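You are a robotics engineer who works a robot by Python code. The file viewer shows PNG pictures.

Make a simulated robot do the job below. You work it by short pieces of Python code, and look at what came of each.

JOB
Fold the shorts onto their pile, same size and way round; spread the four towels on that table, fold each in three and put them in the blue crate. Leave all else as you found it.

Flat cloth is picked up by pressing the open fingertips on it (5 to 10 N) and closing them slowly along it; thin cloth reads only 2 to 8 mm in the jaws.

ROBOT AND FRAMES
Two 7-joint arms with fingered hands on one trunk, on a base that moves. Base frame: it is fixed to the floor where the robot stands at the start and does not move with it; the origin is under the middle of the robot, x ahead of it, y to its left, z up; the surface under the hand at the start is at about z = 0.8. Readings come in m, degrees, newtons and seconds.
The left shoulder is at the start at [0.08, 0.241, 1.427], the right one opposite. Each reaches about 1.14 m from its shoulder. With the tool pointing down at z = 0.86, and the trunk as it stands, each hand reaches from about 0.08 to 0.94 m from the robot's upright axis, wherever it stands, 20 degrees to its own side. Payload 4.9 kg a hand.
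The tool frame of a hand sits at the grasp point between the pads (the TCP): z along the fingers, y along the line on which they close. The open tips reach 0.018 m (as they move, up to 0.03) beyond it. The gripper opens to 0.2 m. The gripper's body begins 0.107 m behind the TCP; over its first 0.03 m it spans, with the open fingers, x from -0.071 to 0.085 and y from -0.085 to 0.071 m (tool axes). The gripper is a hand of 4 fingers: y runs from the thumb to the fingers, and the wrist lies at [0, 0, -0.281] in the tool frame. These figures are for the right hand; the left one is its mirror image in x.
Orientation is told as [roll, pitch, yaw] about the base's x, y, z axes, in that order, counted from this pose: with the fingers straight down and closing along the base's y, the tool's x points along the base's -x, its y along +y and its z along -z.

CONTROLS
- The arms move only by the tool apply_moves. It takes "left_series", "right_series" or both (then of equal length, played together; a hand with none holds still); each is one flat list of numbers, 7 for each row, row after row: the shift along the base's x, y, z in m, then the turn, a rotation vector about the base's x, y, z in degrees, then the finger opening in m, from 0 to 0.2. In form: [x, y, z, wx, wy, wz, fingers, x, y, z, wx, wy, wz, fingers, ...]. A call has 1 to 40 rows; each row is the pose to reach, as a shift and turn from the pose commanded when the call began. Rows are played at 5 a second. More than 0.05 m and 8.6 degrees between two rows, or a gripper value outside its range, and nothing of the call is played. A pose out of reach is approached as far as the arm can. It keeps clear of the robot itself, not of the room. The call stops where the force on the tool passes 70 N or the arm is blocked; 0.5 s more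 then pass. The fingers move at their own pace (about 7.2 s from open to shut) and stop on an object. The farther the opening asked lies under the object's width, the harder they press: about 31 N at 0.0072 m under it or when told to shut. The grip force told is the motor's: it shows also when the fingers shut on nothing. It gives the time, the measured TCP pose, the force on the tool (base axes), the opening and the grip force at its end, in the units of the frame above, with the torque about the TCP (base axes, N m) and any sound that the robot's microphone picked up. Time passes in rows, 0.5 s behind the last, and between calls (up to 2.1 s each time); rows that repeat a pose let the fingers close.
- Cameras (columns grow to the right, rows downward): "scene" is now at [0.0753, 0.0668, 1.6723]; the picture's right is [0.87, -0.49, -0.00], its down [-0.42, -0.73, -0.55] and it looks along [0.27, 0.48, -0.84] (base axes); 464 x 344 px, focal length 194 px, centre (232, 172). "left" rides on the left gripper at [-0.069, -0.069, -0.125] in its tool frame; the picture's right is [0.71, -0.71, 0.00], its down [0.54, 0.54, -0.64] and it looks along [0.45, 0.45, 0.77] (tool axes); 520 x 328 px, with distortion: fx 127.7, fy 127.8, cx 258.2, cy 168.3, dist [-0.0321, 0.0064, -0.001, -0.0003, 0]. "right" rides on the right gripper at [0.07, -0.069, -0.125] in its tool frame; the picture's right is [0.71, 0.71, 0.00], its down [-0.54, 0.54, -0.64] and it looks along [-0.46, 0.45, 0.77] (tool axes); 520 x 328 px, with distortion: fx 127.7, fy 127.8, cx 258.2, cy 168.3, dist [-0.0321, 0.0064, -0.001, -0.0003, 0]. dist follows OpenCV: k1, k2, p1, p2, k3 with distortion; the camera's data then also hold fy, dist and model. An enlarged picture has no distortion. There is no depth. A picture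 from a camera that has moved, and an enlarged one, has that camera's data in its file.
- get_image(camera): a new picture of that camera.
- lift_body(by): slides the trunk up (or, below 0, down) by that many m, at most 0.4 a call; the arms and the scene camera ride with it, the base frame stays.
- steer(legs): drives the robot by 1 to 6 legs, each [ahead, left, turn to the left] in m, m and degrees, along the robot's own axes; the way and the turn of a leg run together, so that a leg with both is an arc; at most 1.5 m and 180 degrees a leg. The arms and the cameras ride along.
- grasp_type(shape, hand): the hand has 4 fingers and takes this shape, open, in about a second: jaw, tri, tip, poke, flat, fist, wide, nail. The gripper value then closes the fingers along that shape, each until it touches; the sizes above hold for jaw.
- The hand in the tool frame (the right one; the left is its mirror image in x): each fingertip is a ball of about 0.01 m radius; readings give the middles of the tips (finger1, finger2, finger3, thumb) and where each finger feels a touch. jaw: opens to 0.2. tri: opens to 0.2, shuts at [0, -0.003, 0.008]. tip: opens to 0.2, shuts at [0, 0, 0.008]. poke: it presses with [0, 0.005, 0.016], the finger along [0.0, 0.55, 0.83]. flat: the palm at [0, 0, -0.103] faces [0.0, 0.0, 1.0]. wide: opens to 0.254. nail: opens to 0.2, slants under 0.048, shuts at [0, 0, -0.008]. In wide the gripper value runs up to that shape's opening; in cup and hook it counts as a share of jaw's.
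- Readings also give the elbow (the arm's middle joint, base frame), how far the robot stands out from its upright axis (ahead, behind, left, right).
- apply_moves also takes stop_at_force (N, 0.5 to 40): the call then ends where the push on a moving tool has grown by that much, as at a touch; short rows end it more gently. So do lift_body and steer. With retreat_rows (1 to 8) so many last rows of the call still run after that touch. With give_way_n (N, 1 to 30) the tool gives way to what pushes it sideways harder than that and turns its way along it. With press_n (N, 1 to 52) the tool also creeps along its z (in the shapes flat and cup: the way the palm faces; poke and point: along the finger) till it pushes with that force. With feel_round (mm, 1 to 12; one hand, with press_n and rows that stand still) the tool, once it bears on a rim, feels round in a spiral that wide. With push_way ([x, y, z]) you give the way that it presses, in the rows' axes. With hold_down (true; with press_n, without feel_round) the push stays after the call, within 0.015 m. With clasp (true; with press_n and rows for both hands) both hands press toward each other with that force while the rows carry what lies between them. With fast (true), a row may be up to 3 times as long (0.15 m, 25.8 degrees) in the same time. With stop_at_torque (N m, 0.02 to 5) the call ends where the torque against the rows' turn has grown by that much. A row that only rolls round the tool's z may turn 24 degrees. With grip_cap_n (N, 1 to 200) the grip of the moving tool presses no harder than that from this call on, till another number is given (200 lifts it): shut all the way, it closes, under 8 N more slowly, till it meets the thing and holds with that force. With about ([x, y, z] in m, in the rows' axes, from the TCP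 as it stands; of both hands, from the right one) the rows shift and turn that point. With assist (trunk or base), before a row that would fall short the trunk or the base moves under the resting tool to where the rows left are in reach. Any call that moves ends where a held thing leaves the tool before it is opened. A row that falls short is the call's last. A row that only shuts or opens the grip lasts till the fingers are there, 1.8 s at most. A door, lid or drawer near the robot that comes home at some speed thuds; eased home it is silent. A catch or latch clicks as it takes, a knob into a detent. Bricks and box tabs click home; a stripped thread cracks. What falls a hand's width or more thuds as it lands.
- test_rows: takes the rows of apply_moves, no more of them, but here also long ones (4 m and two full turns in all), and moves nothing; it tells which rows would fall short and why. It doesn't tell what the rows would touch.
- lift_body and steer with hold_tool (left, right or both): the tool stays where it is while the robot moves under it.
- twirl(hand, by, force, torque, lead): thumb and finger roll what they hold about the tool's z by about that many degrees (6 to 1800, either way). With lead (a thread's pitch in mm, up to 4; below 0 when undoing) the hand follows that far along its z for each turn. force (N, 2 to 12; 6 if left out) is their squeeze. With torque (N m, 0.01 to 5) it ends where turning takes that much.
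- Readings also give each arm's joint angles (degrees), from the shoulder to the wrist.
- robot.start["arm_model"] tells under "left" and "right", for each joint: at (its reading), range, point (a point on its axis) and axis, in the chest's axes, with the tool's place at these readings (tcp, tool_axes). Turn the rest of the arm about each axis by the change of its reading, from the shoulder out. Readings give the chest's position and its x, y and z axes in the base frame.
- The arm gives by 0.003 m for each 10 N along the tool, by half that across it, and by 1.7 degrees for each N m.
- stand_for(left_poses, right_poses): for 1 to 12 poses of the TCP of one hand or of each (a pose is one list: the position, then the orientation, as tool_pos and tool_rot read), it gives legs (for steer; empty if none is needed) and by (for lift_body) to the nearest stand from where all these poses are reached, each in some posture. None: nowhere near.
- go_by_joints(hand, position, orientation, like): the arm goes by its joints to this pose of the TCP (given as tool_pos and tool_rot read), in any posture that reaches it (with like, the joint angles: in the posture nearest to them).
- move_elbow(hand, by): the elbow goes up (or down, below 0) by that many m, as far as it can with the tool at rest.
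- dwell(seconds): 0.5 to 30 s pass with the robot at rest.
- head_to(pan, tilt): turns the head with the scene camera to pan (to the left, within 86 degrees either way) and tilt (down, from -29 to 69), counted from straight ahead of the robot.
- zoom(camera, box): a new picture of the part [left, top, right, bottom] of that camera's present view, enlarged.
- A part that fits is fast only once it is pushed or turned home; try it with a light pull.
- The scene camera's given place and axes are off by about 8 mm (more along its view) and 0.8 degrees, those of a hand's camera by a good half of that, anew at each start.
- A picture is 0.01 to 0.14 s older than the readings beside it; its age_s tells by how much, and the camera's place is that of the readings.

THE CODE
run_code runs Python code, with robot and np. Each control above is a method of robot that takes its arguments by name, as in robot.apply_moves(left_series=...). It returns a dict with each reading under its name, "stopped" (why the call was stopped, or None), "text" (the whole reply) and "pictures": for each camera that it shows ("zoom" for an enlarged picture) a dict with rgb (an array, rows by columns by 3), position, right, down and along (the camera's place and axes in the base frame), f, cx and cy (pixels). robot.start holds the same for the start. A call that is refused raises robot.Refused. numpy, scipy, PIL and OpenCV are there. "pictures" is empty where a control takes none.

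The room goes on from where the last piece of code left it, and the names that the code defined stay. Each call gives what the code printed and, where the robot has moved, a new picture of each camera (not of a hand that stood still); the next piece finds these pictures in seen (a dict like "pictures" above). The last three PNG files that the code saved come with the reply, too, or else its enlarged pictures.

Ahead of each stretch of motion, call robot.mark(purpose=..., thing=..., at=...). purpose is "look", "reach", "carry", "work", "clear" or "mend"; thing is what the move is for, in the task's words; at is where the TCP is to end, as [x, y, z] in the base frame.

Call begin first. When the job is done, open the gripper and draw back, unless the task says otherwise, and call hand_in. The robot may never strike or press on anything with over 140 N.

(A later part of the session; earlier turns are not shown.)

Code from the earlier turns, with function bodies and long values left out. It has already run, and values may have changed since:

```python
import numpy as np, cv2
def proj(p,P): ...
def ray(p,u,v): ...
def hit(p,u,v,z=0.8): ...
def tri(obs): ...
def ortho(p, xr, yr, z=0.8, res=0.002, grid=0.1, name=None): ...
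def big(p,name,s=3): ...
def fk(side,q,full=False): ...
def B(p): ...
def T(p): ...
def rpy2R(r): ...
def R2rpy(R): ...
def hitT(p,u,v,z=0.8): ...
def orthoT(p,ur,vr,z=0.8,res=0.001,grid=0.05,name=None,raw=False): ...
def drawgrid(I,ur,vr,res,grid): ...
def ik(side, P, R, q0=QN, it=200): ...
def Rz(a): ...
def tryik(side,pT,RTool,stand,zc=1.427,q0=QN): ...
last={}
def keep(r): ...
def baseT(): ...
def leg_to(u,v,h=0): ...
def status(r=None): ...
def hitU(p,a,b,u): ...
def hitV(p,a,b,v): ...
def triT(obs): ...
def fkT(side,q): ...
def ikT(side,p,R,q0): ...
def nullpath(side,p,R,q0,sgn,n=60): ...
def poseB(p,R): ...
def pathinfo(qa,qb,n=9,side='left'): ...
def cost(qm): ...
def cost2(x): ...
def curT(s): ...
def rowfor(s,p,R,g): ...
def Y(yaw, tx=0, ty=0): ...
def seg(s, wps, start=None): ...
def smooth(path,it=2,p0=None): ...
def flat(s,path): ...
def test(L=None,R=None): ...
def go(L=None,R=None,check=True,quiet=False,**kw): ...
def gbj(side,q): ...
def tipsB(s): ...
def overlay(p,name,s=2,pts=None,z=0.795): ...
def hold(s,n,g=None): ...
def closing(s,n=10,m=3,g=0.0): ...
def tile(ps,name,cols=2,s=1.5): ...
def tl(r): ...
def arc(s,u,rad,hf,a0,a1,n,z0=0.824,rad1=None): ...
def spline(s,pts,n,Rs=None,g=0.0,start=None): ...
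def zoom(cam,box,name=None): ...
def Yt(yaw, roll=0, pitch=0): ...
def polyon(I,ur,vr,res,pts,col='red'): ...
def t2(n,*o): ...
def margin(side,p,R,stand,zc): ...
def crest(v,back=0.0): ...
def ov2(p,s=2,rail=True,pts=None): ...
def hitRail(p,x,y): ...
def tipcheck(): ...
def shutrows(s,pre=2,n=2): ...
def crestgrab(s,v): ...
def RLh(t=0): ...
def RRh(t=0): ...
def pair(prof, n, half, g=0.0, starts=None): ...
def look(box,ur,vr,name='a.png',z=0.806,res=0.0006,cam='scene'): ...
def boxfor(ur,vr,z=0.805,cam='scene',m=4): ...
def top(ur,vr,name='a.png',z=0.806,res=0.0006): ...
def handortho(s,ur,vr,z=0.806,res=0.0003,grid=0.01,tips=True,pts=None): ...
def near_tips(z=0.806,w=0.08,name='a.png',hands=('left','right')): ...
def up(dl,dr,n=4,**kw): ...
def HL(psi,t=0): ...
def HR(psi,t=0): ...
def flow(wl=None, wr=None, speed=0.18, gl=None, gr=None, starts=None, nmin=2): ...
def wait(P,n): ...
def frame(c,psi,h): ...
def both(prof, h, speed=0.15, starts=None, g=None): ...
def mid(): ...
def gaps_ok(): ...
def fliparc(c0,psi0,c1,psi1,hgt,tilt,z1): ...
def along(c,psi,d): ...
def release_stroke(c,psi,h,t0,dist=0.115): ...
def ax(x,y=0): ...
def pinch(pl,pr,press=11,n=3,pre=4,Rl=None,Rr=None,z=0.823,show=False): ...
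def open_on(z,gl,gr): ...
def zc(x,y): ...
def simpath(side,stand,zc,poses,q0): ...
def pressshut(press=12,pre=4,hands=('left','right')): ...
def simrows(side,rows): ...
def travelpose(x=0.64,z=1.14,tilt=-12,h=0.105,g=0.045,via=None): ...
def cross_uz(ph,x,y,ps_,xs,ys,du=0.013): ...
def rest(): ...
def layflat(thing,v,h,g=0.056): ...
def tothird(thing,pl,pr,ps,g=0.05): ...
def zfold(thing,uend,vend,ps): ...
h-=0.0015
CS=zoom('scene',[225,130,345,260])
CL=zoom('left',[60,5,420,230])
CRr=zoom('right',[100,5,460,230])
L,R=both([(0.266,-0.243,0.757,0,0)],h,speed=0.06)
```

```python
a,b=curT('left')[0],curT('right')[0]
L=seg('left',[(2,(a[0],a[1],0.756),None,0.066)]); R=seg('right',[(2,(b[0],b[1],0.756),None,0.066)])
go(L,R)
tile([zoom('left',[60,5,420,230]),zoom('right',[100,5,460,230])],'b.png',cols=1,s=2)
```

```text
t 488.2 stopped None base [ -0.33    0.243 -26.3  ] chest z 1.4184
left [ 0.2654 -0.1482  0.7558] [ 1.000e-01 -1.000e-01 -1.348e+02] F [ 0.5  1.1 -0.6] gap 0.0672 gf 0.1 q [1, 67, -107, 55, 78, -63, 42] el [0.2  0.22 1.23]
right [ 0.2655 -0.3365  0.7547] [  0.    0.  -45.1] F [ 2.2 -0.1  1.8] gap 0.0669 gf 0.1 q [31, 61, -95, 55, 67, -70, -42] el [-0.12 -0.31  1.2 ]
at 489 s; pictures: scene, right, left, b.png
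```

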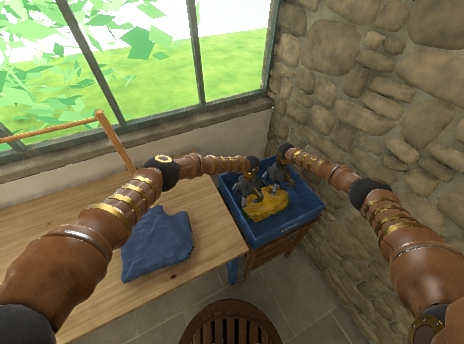

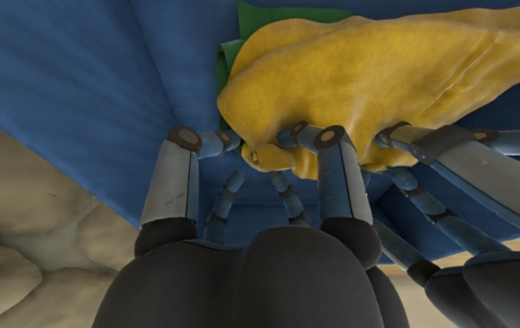

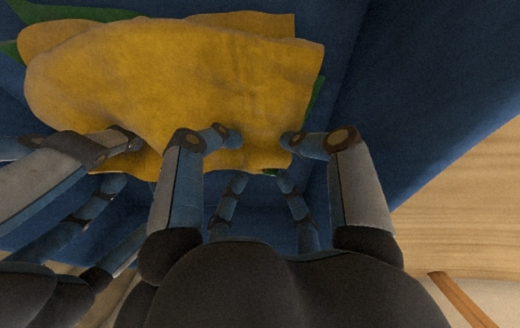

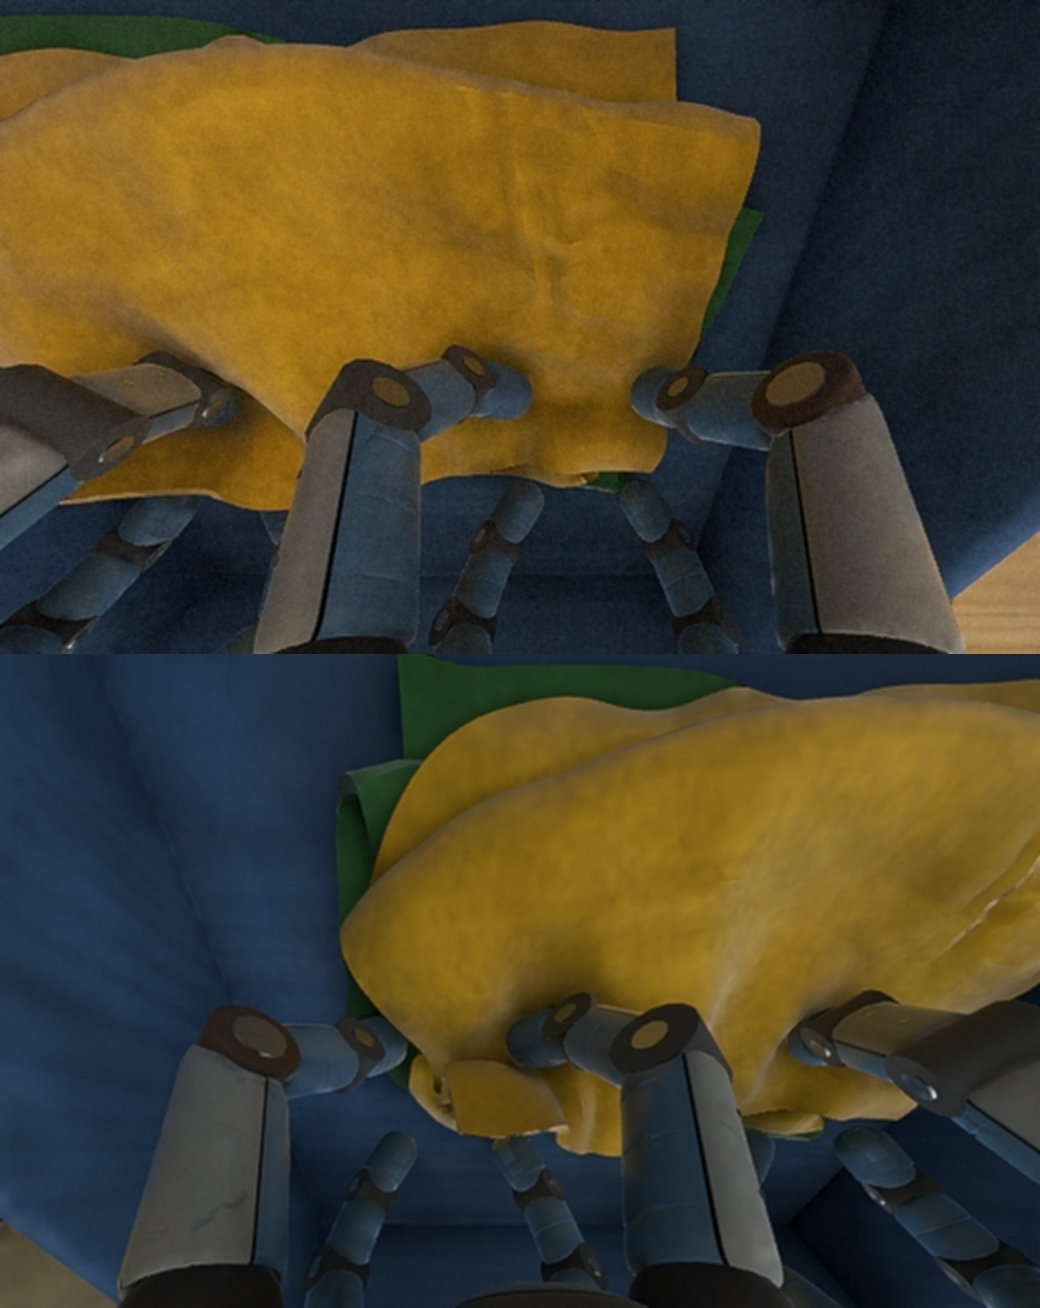

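```python
L,R=flow([((0.27,-0.149,0.785),HL(0)),((0.285,-0.15,0.82),HL(0)),((0.30,-0.15,0.88),HL(0))],[((0.276,-0.349,0.768),HR(0)),((0.318,-0.352,0.772),HR(0)),((0.31,-0.345,0.88),HR(0))],speed=0.14)
go(L,R)
a3=zoom('scene',[233,180,303,230]); big(a3,'a.png',2)
I1=handortho('left',(0.08,0.38),(-0.45,-0.05),z=0.74,res=0.0005,grid=0.05,tips=False); I2=handortho('right',(0.08,0.38),(-0.45,-0.05),z=0.74,res=0.0005,grid=0.05,tips=False)
tile([I1,I2],'b.png',cols=1,s=1)
```

```text
t 491.3 stopped None base [ -0.33    0.243 -26.3  ] chest z 1.4186
left [ 0.3001 -0.1505  0.8798] [ 1.000e-01 -1.000e-01 -1.348e+02] F [ 0.5  0.2 -2.9] gap 0.0672 gf 0.1 q [6, 76, -103, 65, 82, -72, 43] el [0.24 0.24 1.3 ]
right [ 0.3096 -0.3446  0.8795] [  0.2  -0.4 -44.6] F [ 0.9 -0.7 -1.8] gap 0.0661 gf 0.0 q [31, 69, -90, 59, 71, -79, -41] el [-0.1  -0.33  1.26]
at 491 s; pictures: scene, right, left, a.png, b.png
```

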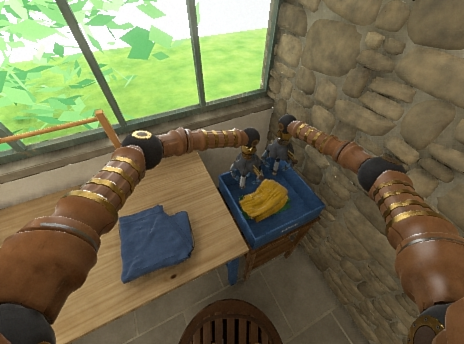

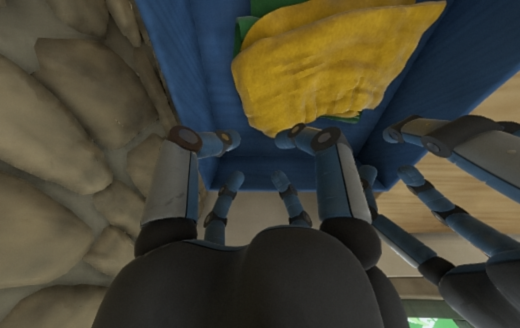

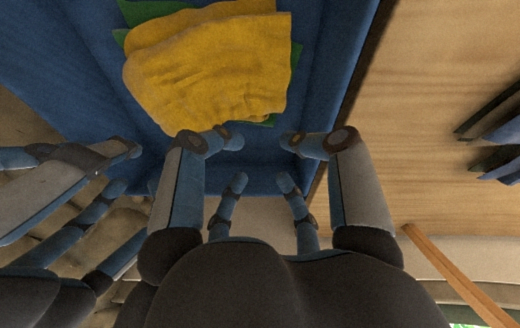

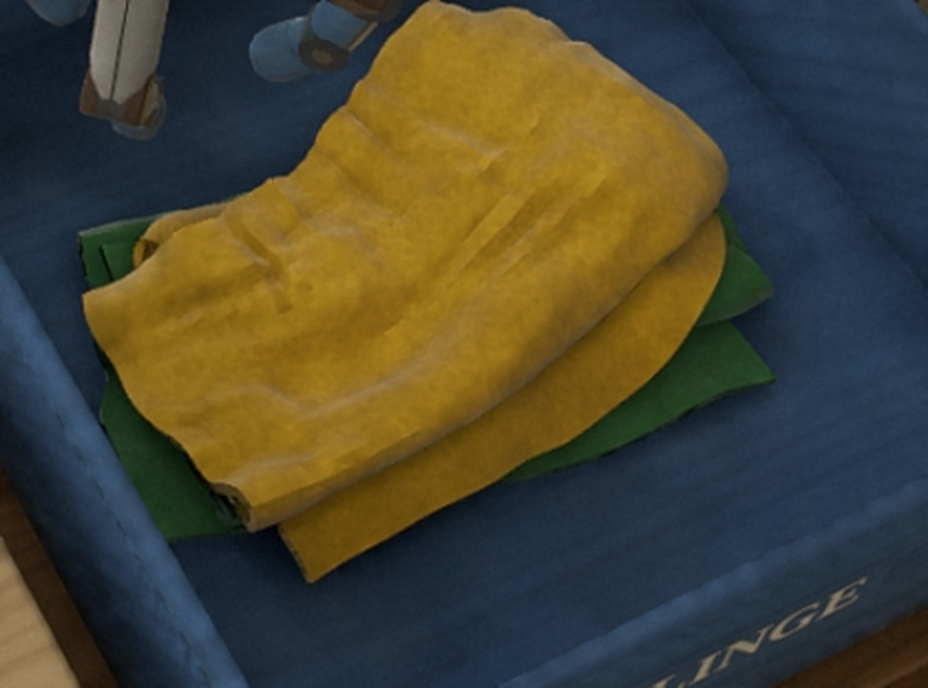

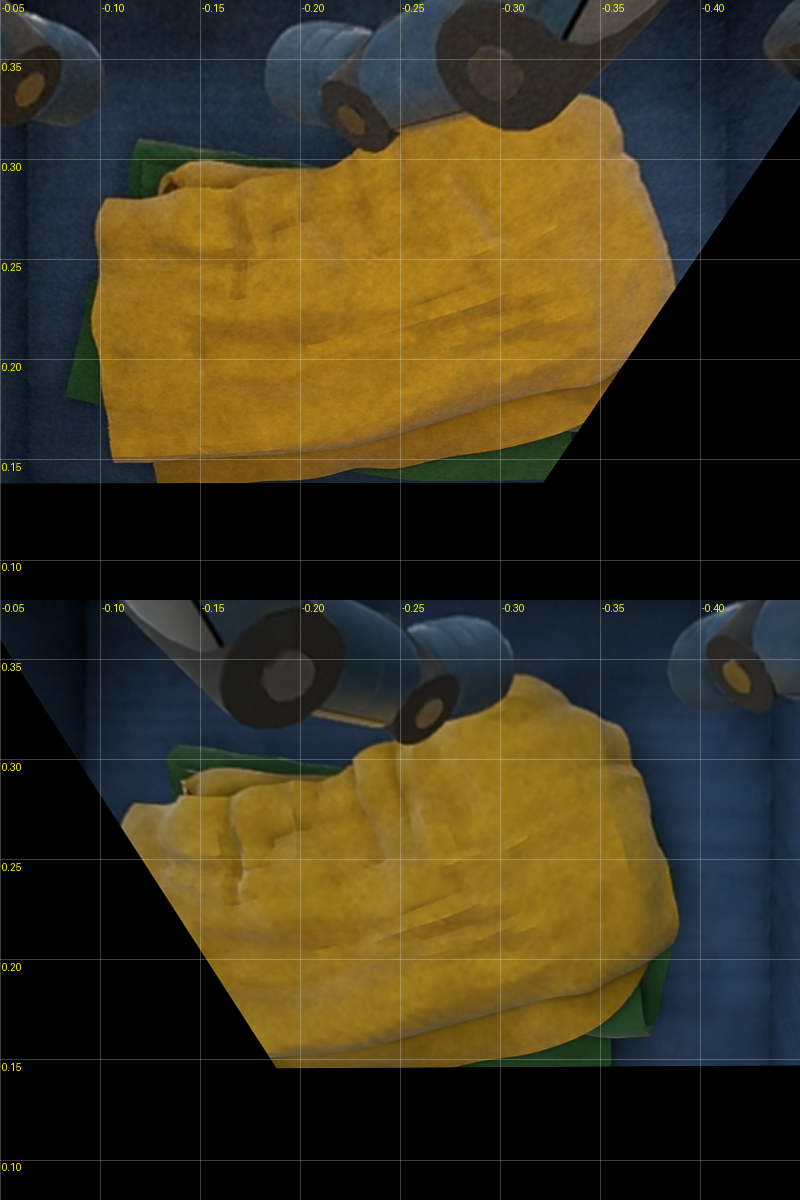

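```python
robot.mark(purpose='reach',thing='red towel',at=B([0.60,1.28,1.264]).tolist())
L,R=travelpose(via=[(0.295,-0.235,0.93,-2,0,0.097)],x=0.66,z=1.16,tilt=-14)
go(L,R,quiet=True)
status(robot.steer(legs=[leg_to(-0.348,1.15,1)]))
ZY=zoom('scene',[140,60,330,200]); big(ZY,'a.png',3)
top((0.02,0.45),(1.15,1.58),'c.png',z=0.815,res=0.0005)
```

```text
t 499.5 stopped None base [-0.367  1.137  2.2  ] chest z 1.418
left [0.2954 1.2609 1.1607] [   9.9    9.9 -132.6] F [ 0.1  0.1 -1.7] gap 0.0448 gf 0.0 q [39, 99, -94, 116, 83, -79, 32] el [0.07 1.64 1.49]
right [0.3016 1.0524 1.1601] [  9.9  -9.5 -44.4] F [0.3 2.3 0.6] gap 0.0454 gf 0.0 q [39, 79, -80, 116, 71, -100, 28] el [0.1  0.67 1.34]
at 500 s; pictures: scene, right, left, a.png, c.png
```

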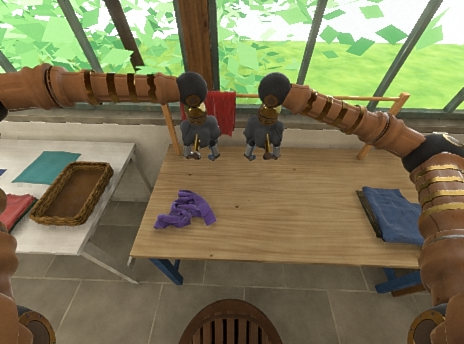

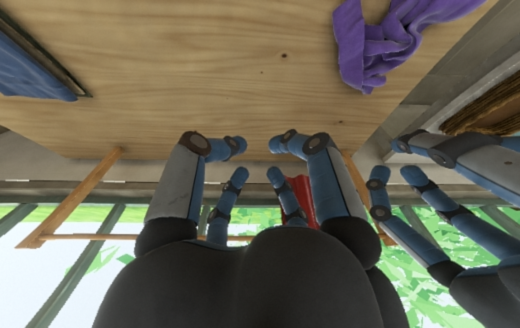

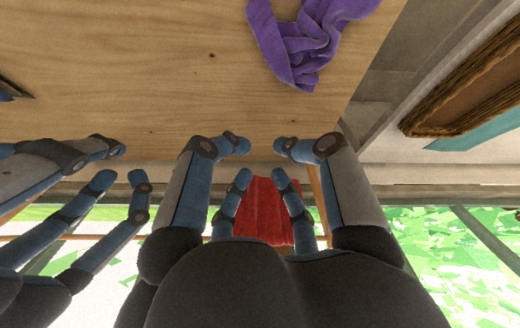

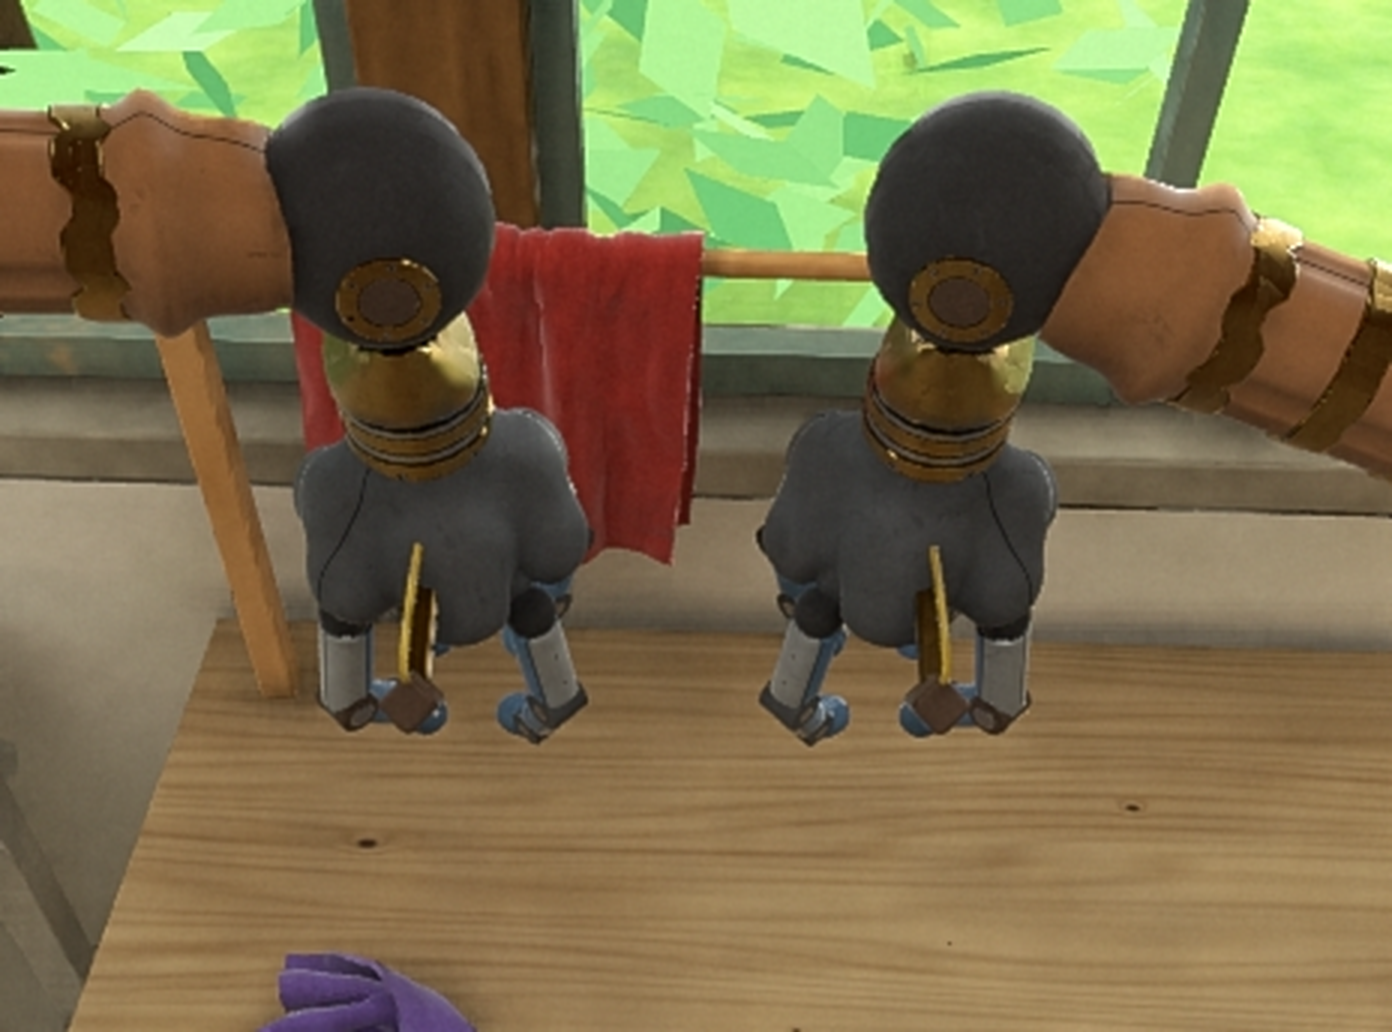

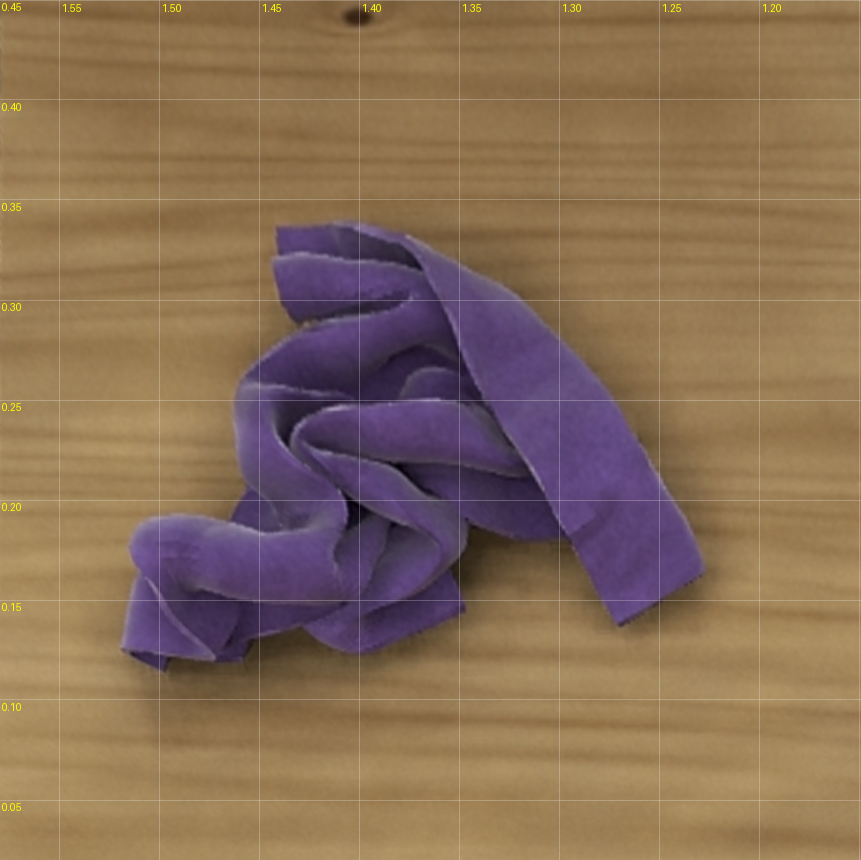

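```python
c=crest(0,0.045)
L,R=both([(0.44,1.215,1.26,1,-23),(0.55,1.268,1.292,0,-29),(c[0],1.283,c[2],0,-30)],0.10,speed=0.2,g=0.045)
go(L,R)
YL=zoom('left',[170,80,370,230]); YR=zoom('right',[150,80,350,230]); tile([YL,YR],'a.png',cols=1,s=2)
ZY=zoom('scene',[150,50,280,160]); big(ZY,'b.png',2)
```

```text
t 502.9 stopped None base [-0.367  1.137  2.2  ] chest z 1.4187
left [0.6026 1.3841 1.2622] [  22.1   20.5 -131.2] F [-0.9  1.4 -0.9] gap 0.0448 gf 0.1 q [32, 99, -90, 70, 80, -68, -6] el [0.1  1.59 1.49]
right [0.6024 1.183  1.2629] [ 22.  -20.9 -49.1] F [ 2.4  0.8 -0.8] gap 0.0454 gf 0.0 q [9, 91, -78, 59, 61, -82, 6] el [0.17 0.89 1.44]
at 503 s; pictures: scene, right, left, a.png, b.png
```

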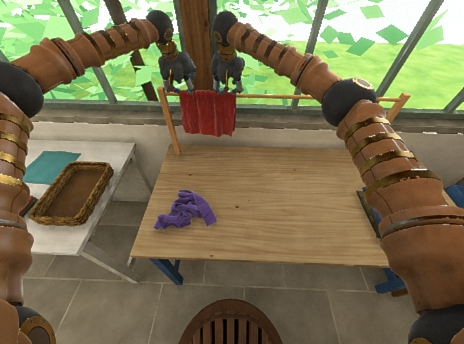

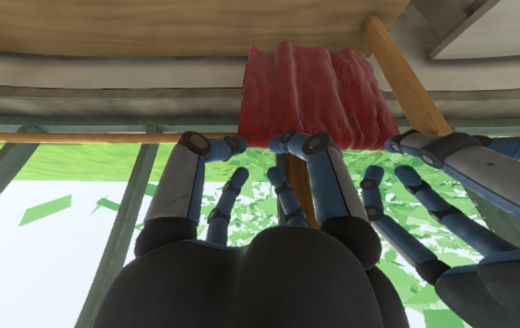

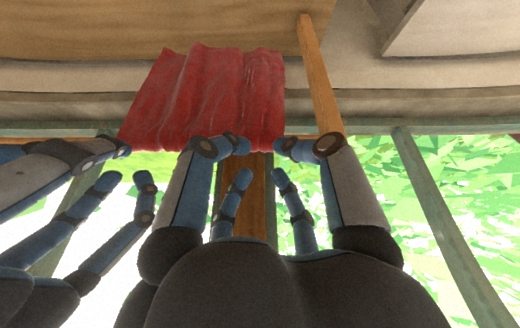

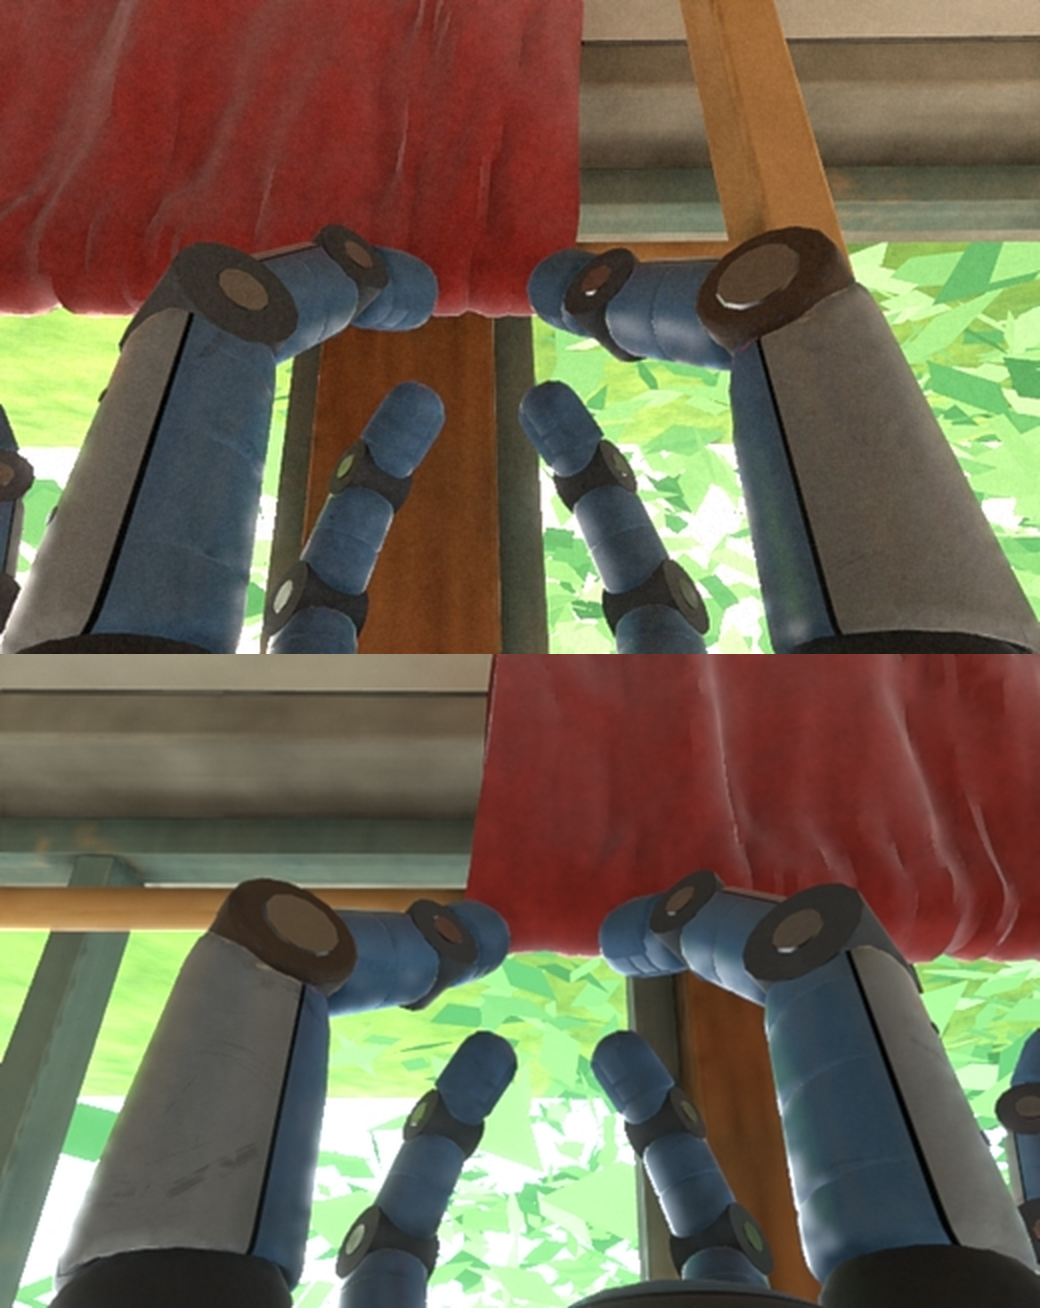

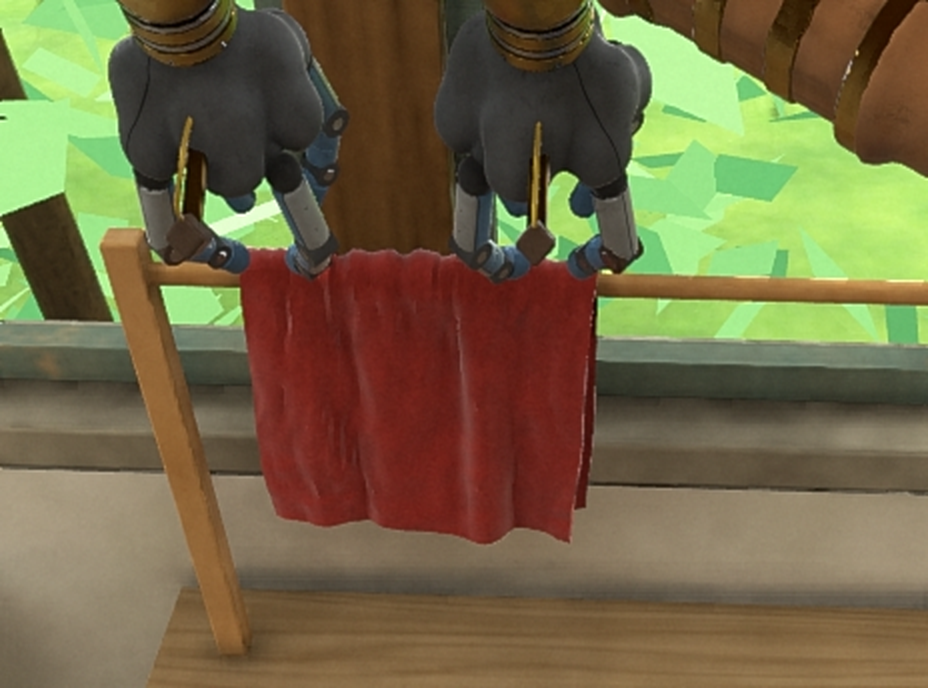

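```python
print(hitRail(YL,578/2,258/2),hitRail(YR,466/2,(906-654)/2))
vl,vr=1.393,1.181
robot.mark(purpose='work',thing='red towel',at=B([0.594,1.287,1.221]).tolist())
L=seg('left',[(2,crest(vl,0.018),HL(0,-30),0.045),(2,crest(vl,-0.004),None,0.045)]); R=seg('right',[(2,crest(vr,0.018),HR(0,-30),0.045),(2,crest(vr,-0.004),None,0.045)])
go(L,R,quiet=True)
go(crestgrab('left',vl),crestgrab('right',vr))
if rest() and min(last['left_finger_gap'],last['right_finger_gap'])>0.004:
    L=seg('left',[(1,(0.617,vl-0.001,1.233),None,0),(2,(0.593,vl-0.001,1.222),None,0)]); R=seg('right',[(1,(0.617,vr+0.001,1.233),None,0),(2,(0.593,vr+0.001,1.222),None,0)])
    go(L,R)
tile([zoom('left',[130,20,370,200]),zoom('right',[190,20,430,200])],'a.png',cols=1,s=2)
```

```text
[0.6404 1.4281 1.1999] [0.6393 1.147  1.1982]
t 507.2 stopped None base [-0.367  1.137  2.2  ] chest z 1.4182
left [0.6226 1.3942 1.2279] [  22.6   20.8 -130.5] F [-1.4  0.4  0.4] gap 0.0014 gf 31.5 q [30, 96, -92, 65, 78, -66, -8] el [0.1  1.58 1.46]
right [0.6219 1.181  1.228 ] [ 22.3 -20.5 -49.1] F [0.5 1.2 3.6] gap 0.0053 gf 21.5 q [7, 88, -77, 54, 59, -79, 4] el [0.17 0.9  1.42]
at 508 s; pictures: scene, right, left, a.png
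```

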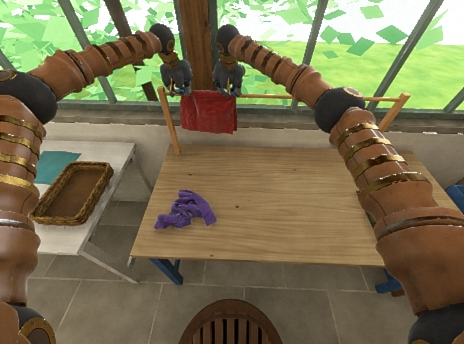

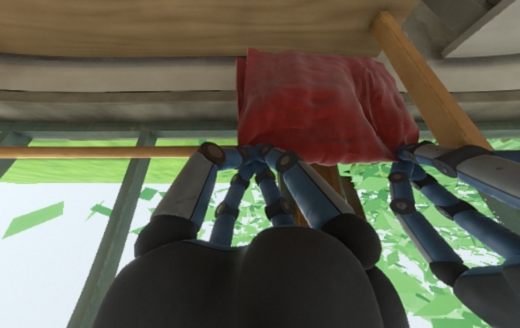

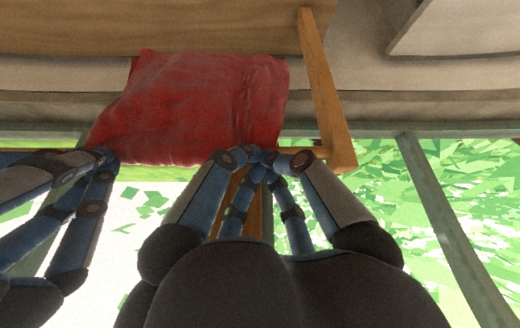

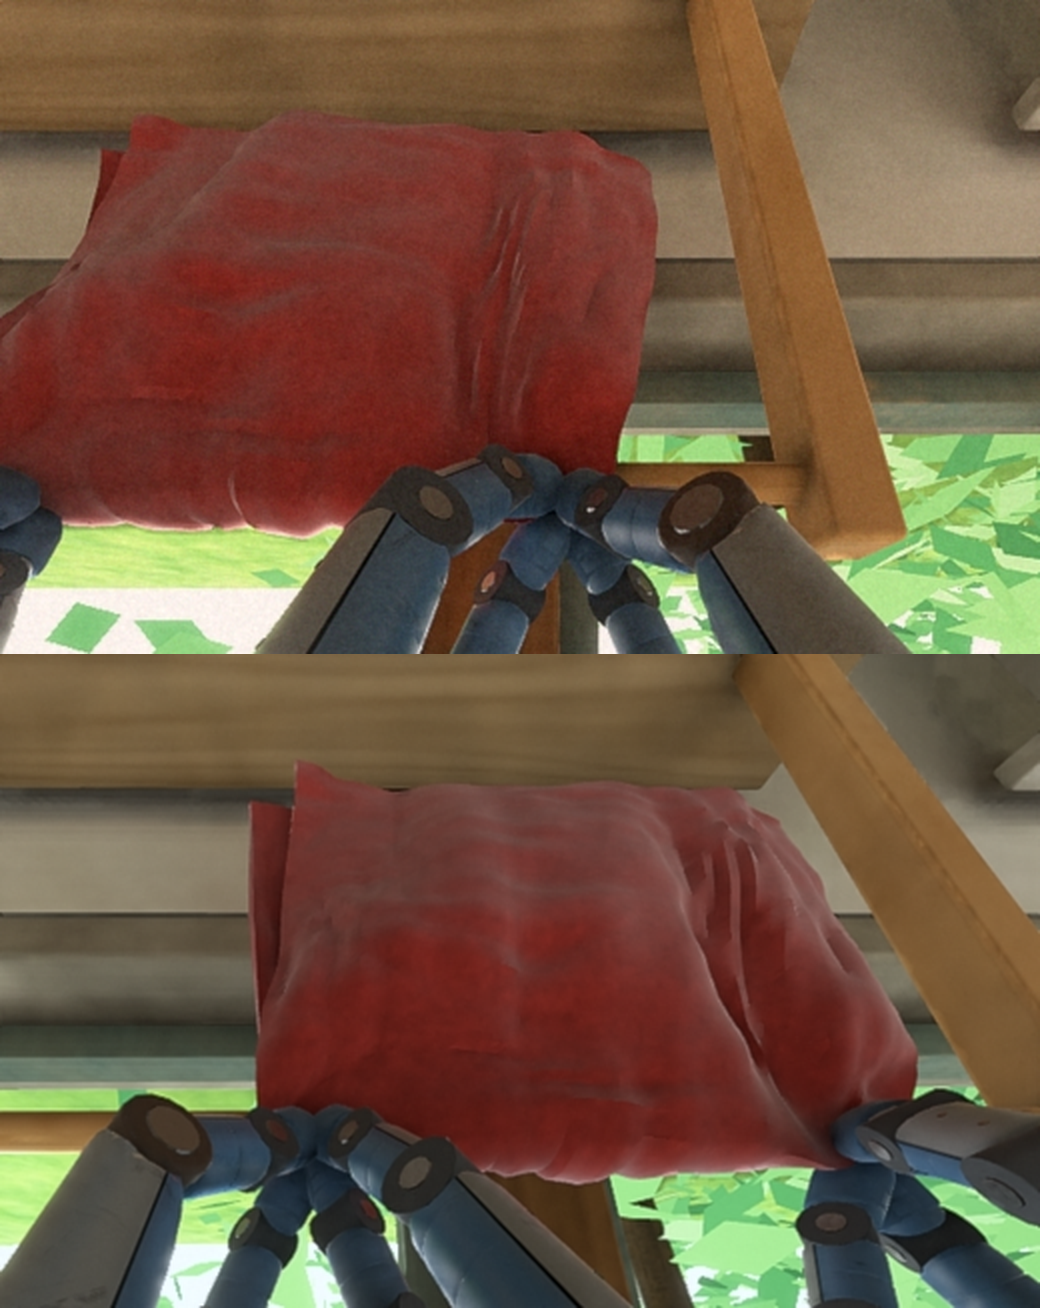

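```python
r=robot.get_image(camera='left'); print({k:r[k] for k in r if 'gap' in k or 'grasp_force' in k or 'fingertips' in k or 'touch' in k}); print(r['text'][:300])
tile([zoom('left',[225,130,305,180]),zoom('right',[215,130,295,180]),zoom('right',[370,125,450,175]),zoom('left',[70,125,150,175])],'a.png',cols=2,s=1.4)
big(zoom('scene',[165,70,255,120]),'b.png',3)
```

```text
{}
taken
at 509 s; pictures: a.png, b.png
```

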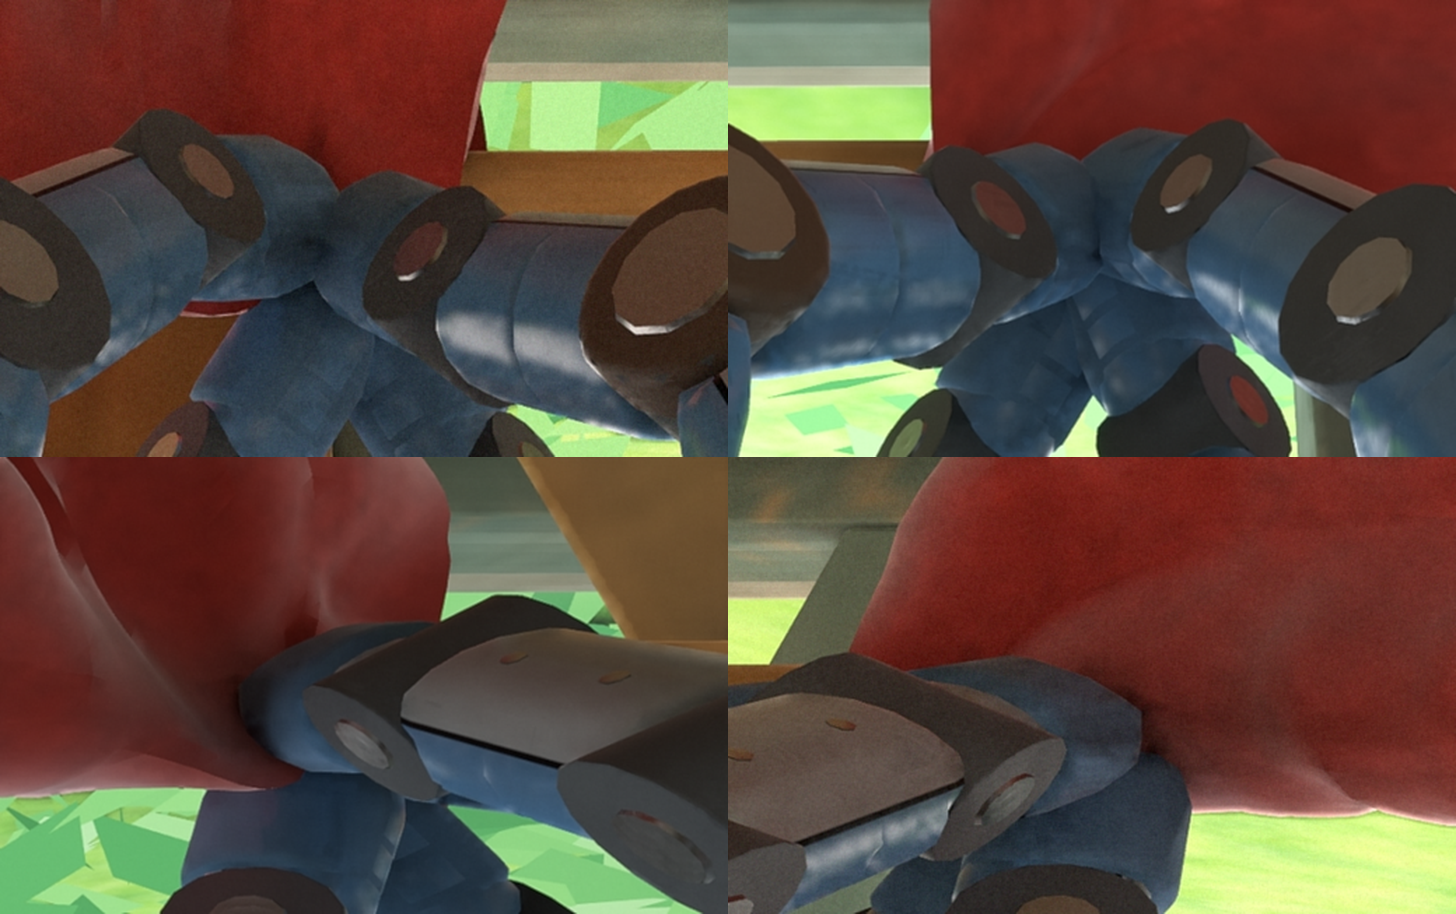

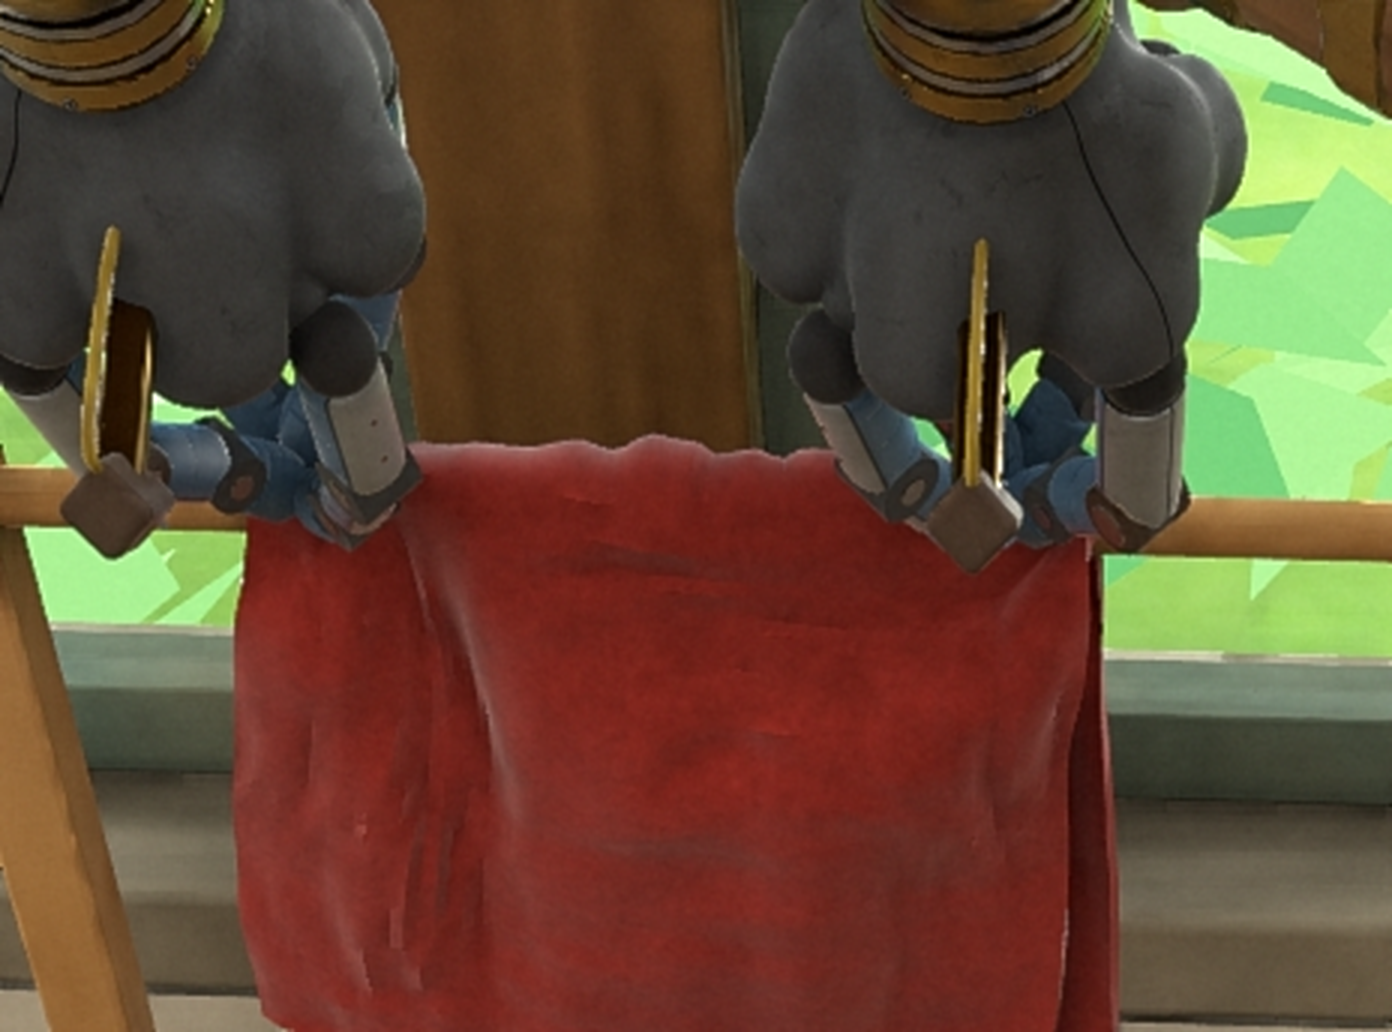

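```python
F0=zoom('scene',[165,80,255,147])
robot.mark(purpose='work',thing='red towel',at=B([0.607,1.287,1.186]).tolist())
pts=[(0.6245,1.2225),(0.6175,1.219),(0.6115,1.2125),(0.6085,1.203),(0.608,1.194),(0.6075,1.185)]
L=[((u,vl,z),HL(0,-30),0) for u,z in pts]; R=[((u,vr,z),HR(0,-30),0) for u,z in pts]
L=[(np.array(p),R_,g) for p,R_,g in L]; R=[(np.array(p),R_,g) for p,R_,g in R]
go(L,R)
F1=zoom('scene',[165,80,255,147]); tile([F0,F1],'a.png',cols=2,s=1.5)
tile([zoom('left',[130,20,370,200]),zoom('right',[190,20,430,200])],'b.png',cols=1,s=2)
```

```text
t 510.4 stopped None base [-0.367  1.137  2.2  ] chest z 1.4178
left [0.6042 1.3921 1.1866] [  22.    21.  -130.8] F [-7.9  0.1  3.2] gap 0.0011 gf 31.1 q [32, 94, -93, 70, 75, -64, -4] el [0.1  1.6  1.44]
right [0.6031 1.1811 1.1867] [ 22.6 -21.3 -49.5] F [-9.3  1.4  6.5] gap 0.0062 gf 30.9 q [9, 86, -80, 60, 57, -78, 9] el [0.17 0.88 1.39]
at 511 s; pictures: scene, right, left, a.png, b.png
```

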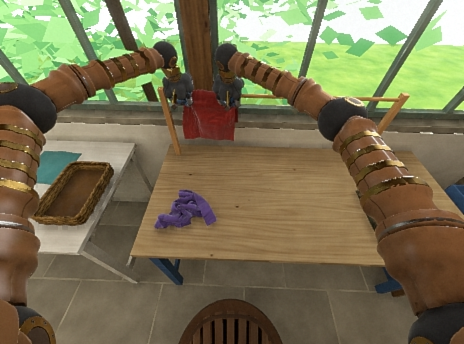

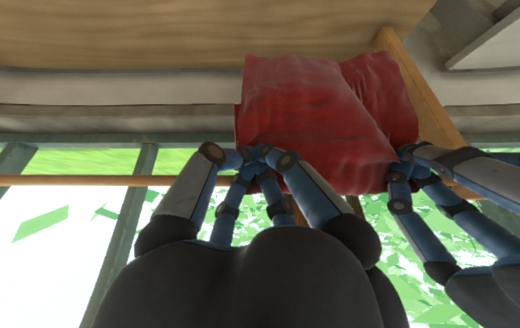

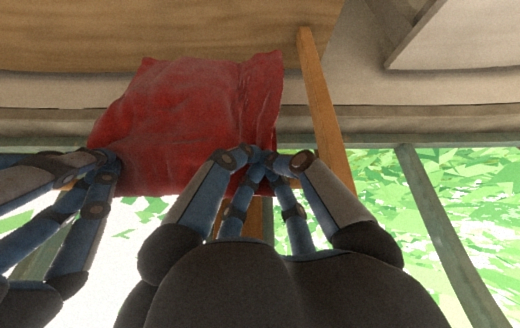

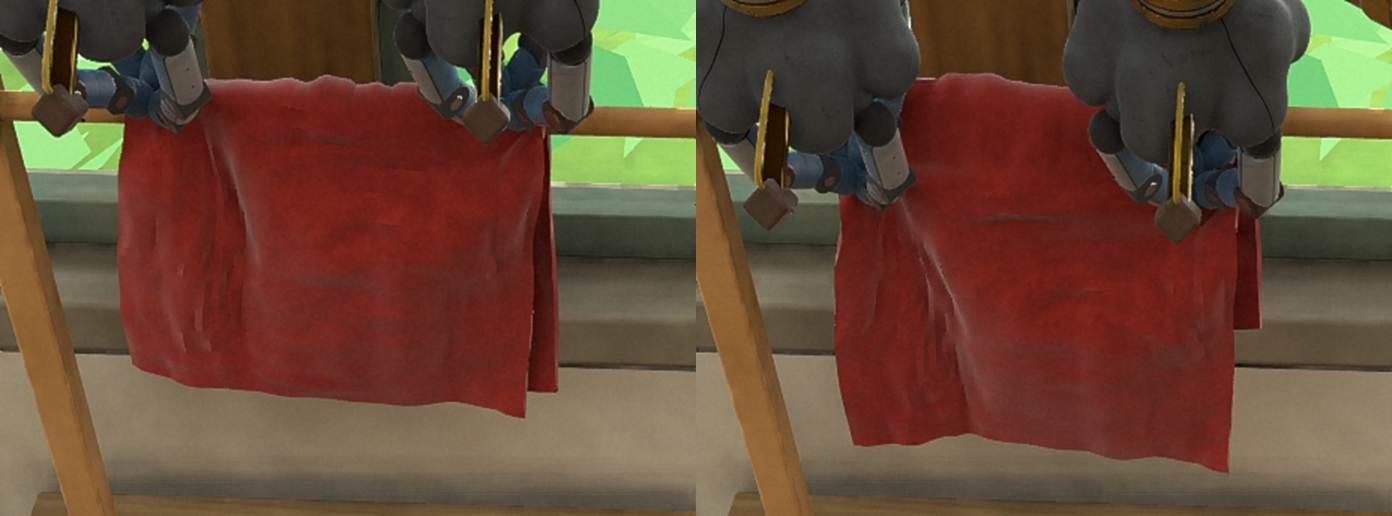

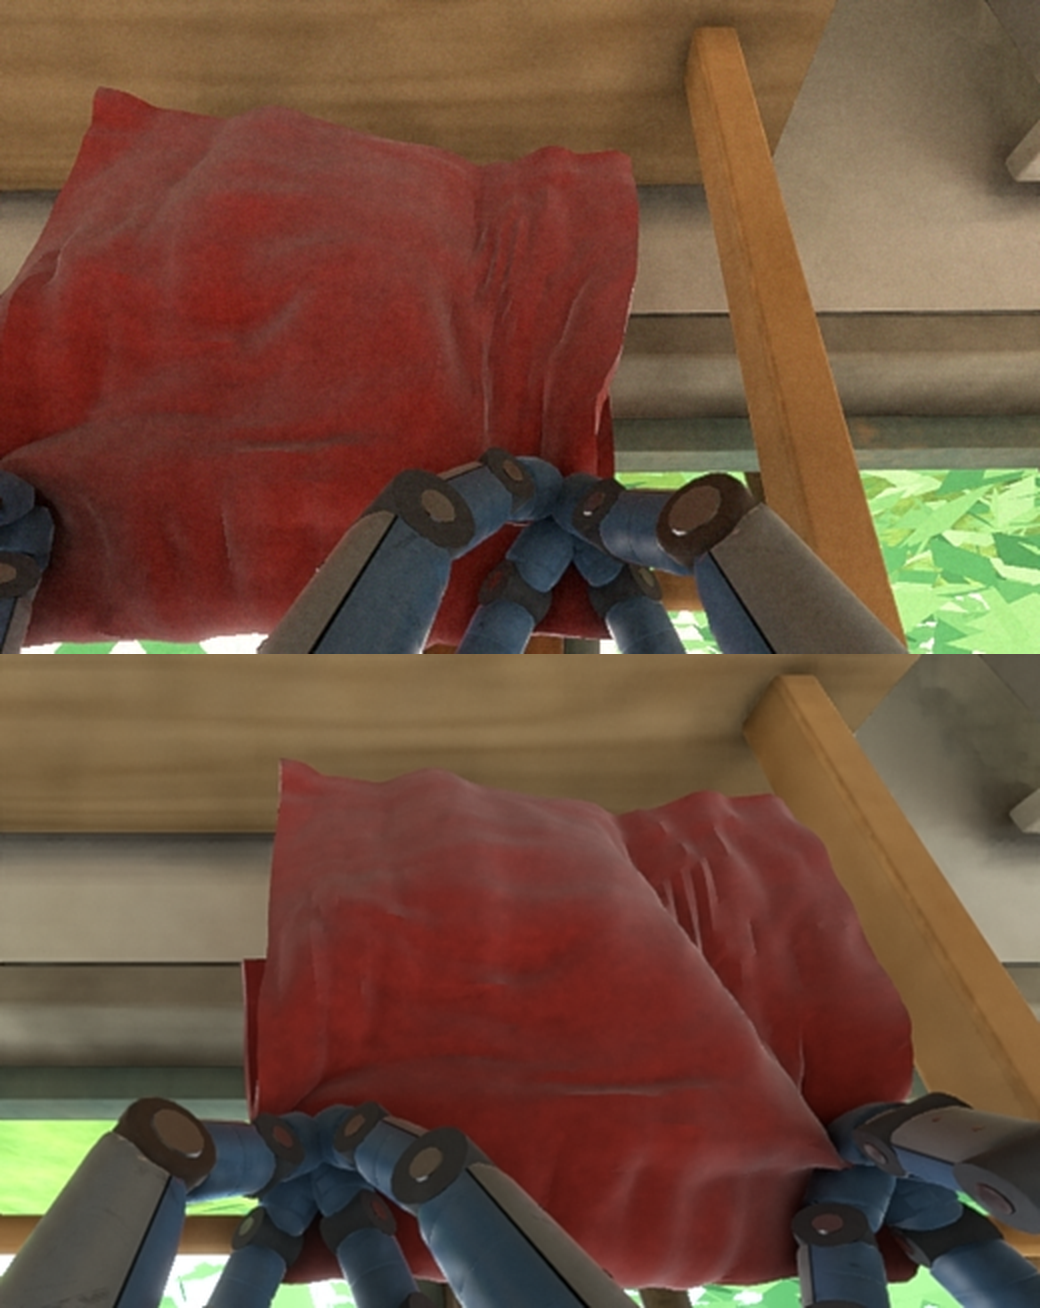

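```python
robot.mark(purpose='reach',thing='red towel',at=B(crest(1.287,0)).tolist())
def back_over(s,v,H):
    return seg(s,[(2,(0.597,v,1.187),H(0,-30),0.016),(2,(0.585,v,1.20),None,0.03),(2,(0.588,v,1.238),None,0.045),(2,crest(v,0.028),None,0.045)])
go(back_over('left',vl,HL),back_over('right',vr,HR))
YL=zoom('left',[170,80,370,230]); YR=zoom('right',[150,80,350,230]); tile([YL,YR],'a.png',cols=1,s=2)
big(zoom('scene',[165,80,255,147]),'b.png',2)
```

```text
t 513.8 stopped None base [-0.367  1.137  2.2  ] chest z 1.4182
left [0.6134 1.3924 1.246 ] [  22.4   20.5 -131.2] F [-1.8  0.8 -1.6] gap 0.0451 gf 0.2 q [31, 97, -90, 68, 79, -67, -8] el [0.1  1.59 1.47]
right [0.6151 1.1799 1.2463] [ 21.7 -20.1 -48.7] F [2.6 1.3 1. ] gap 0.0465 gf 0.1 q [8, 90, -77, 56, 60, -81, 4] el [0.17 0.89 1.43]
at 515 s; pictures: scene, right, left, a.png, b.png
```

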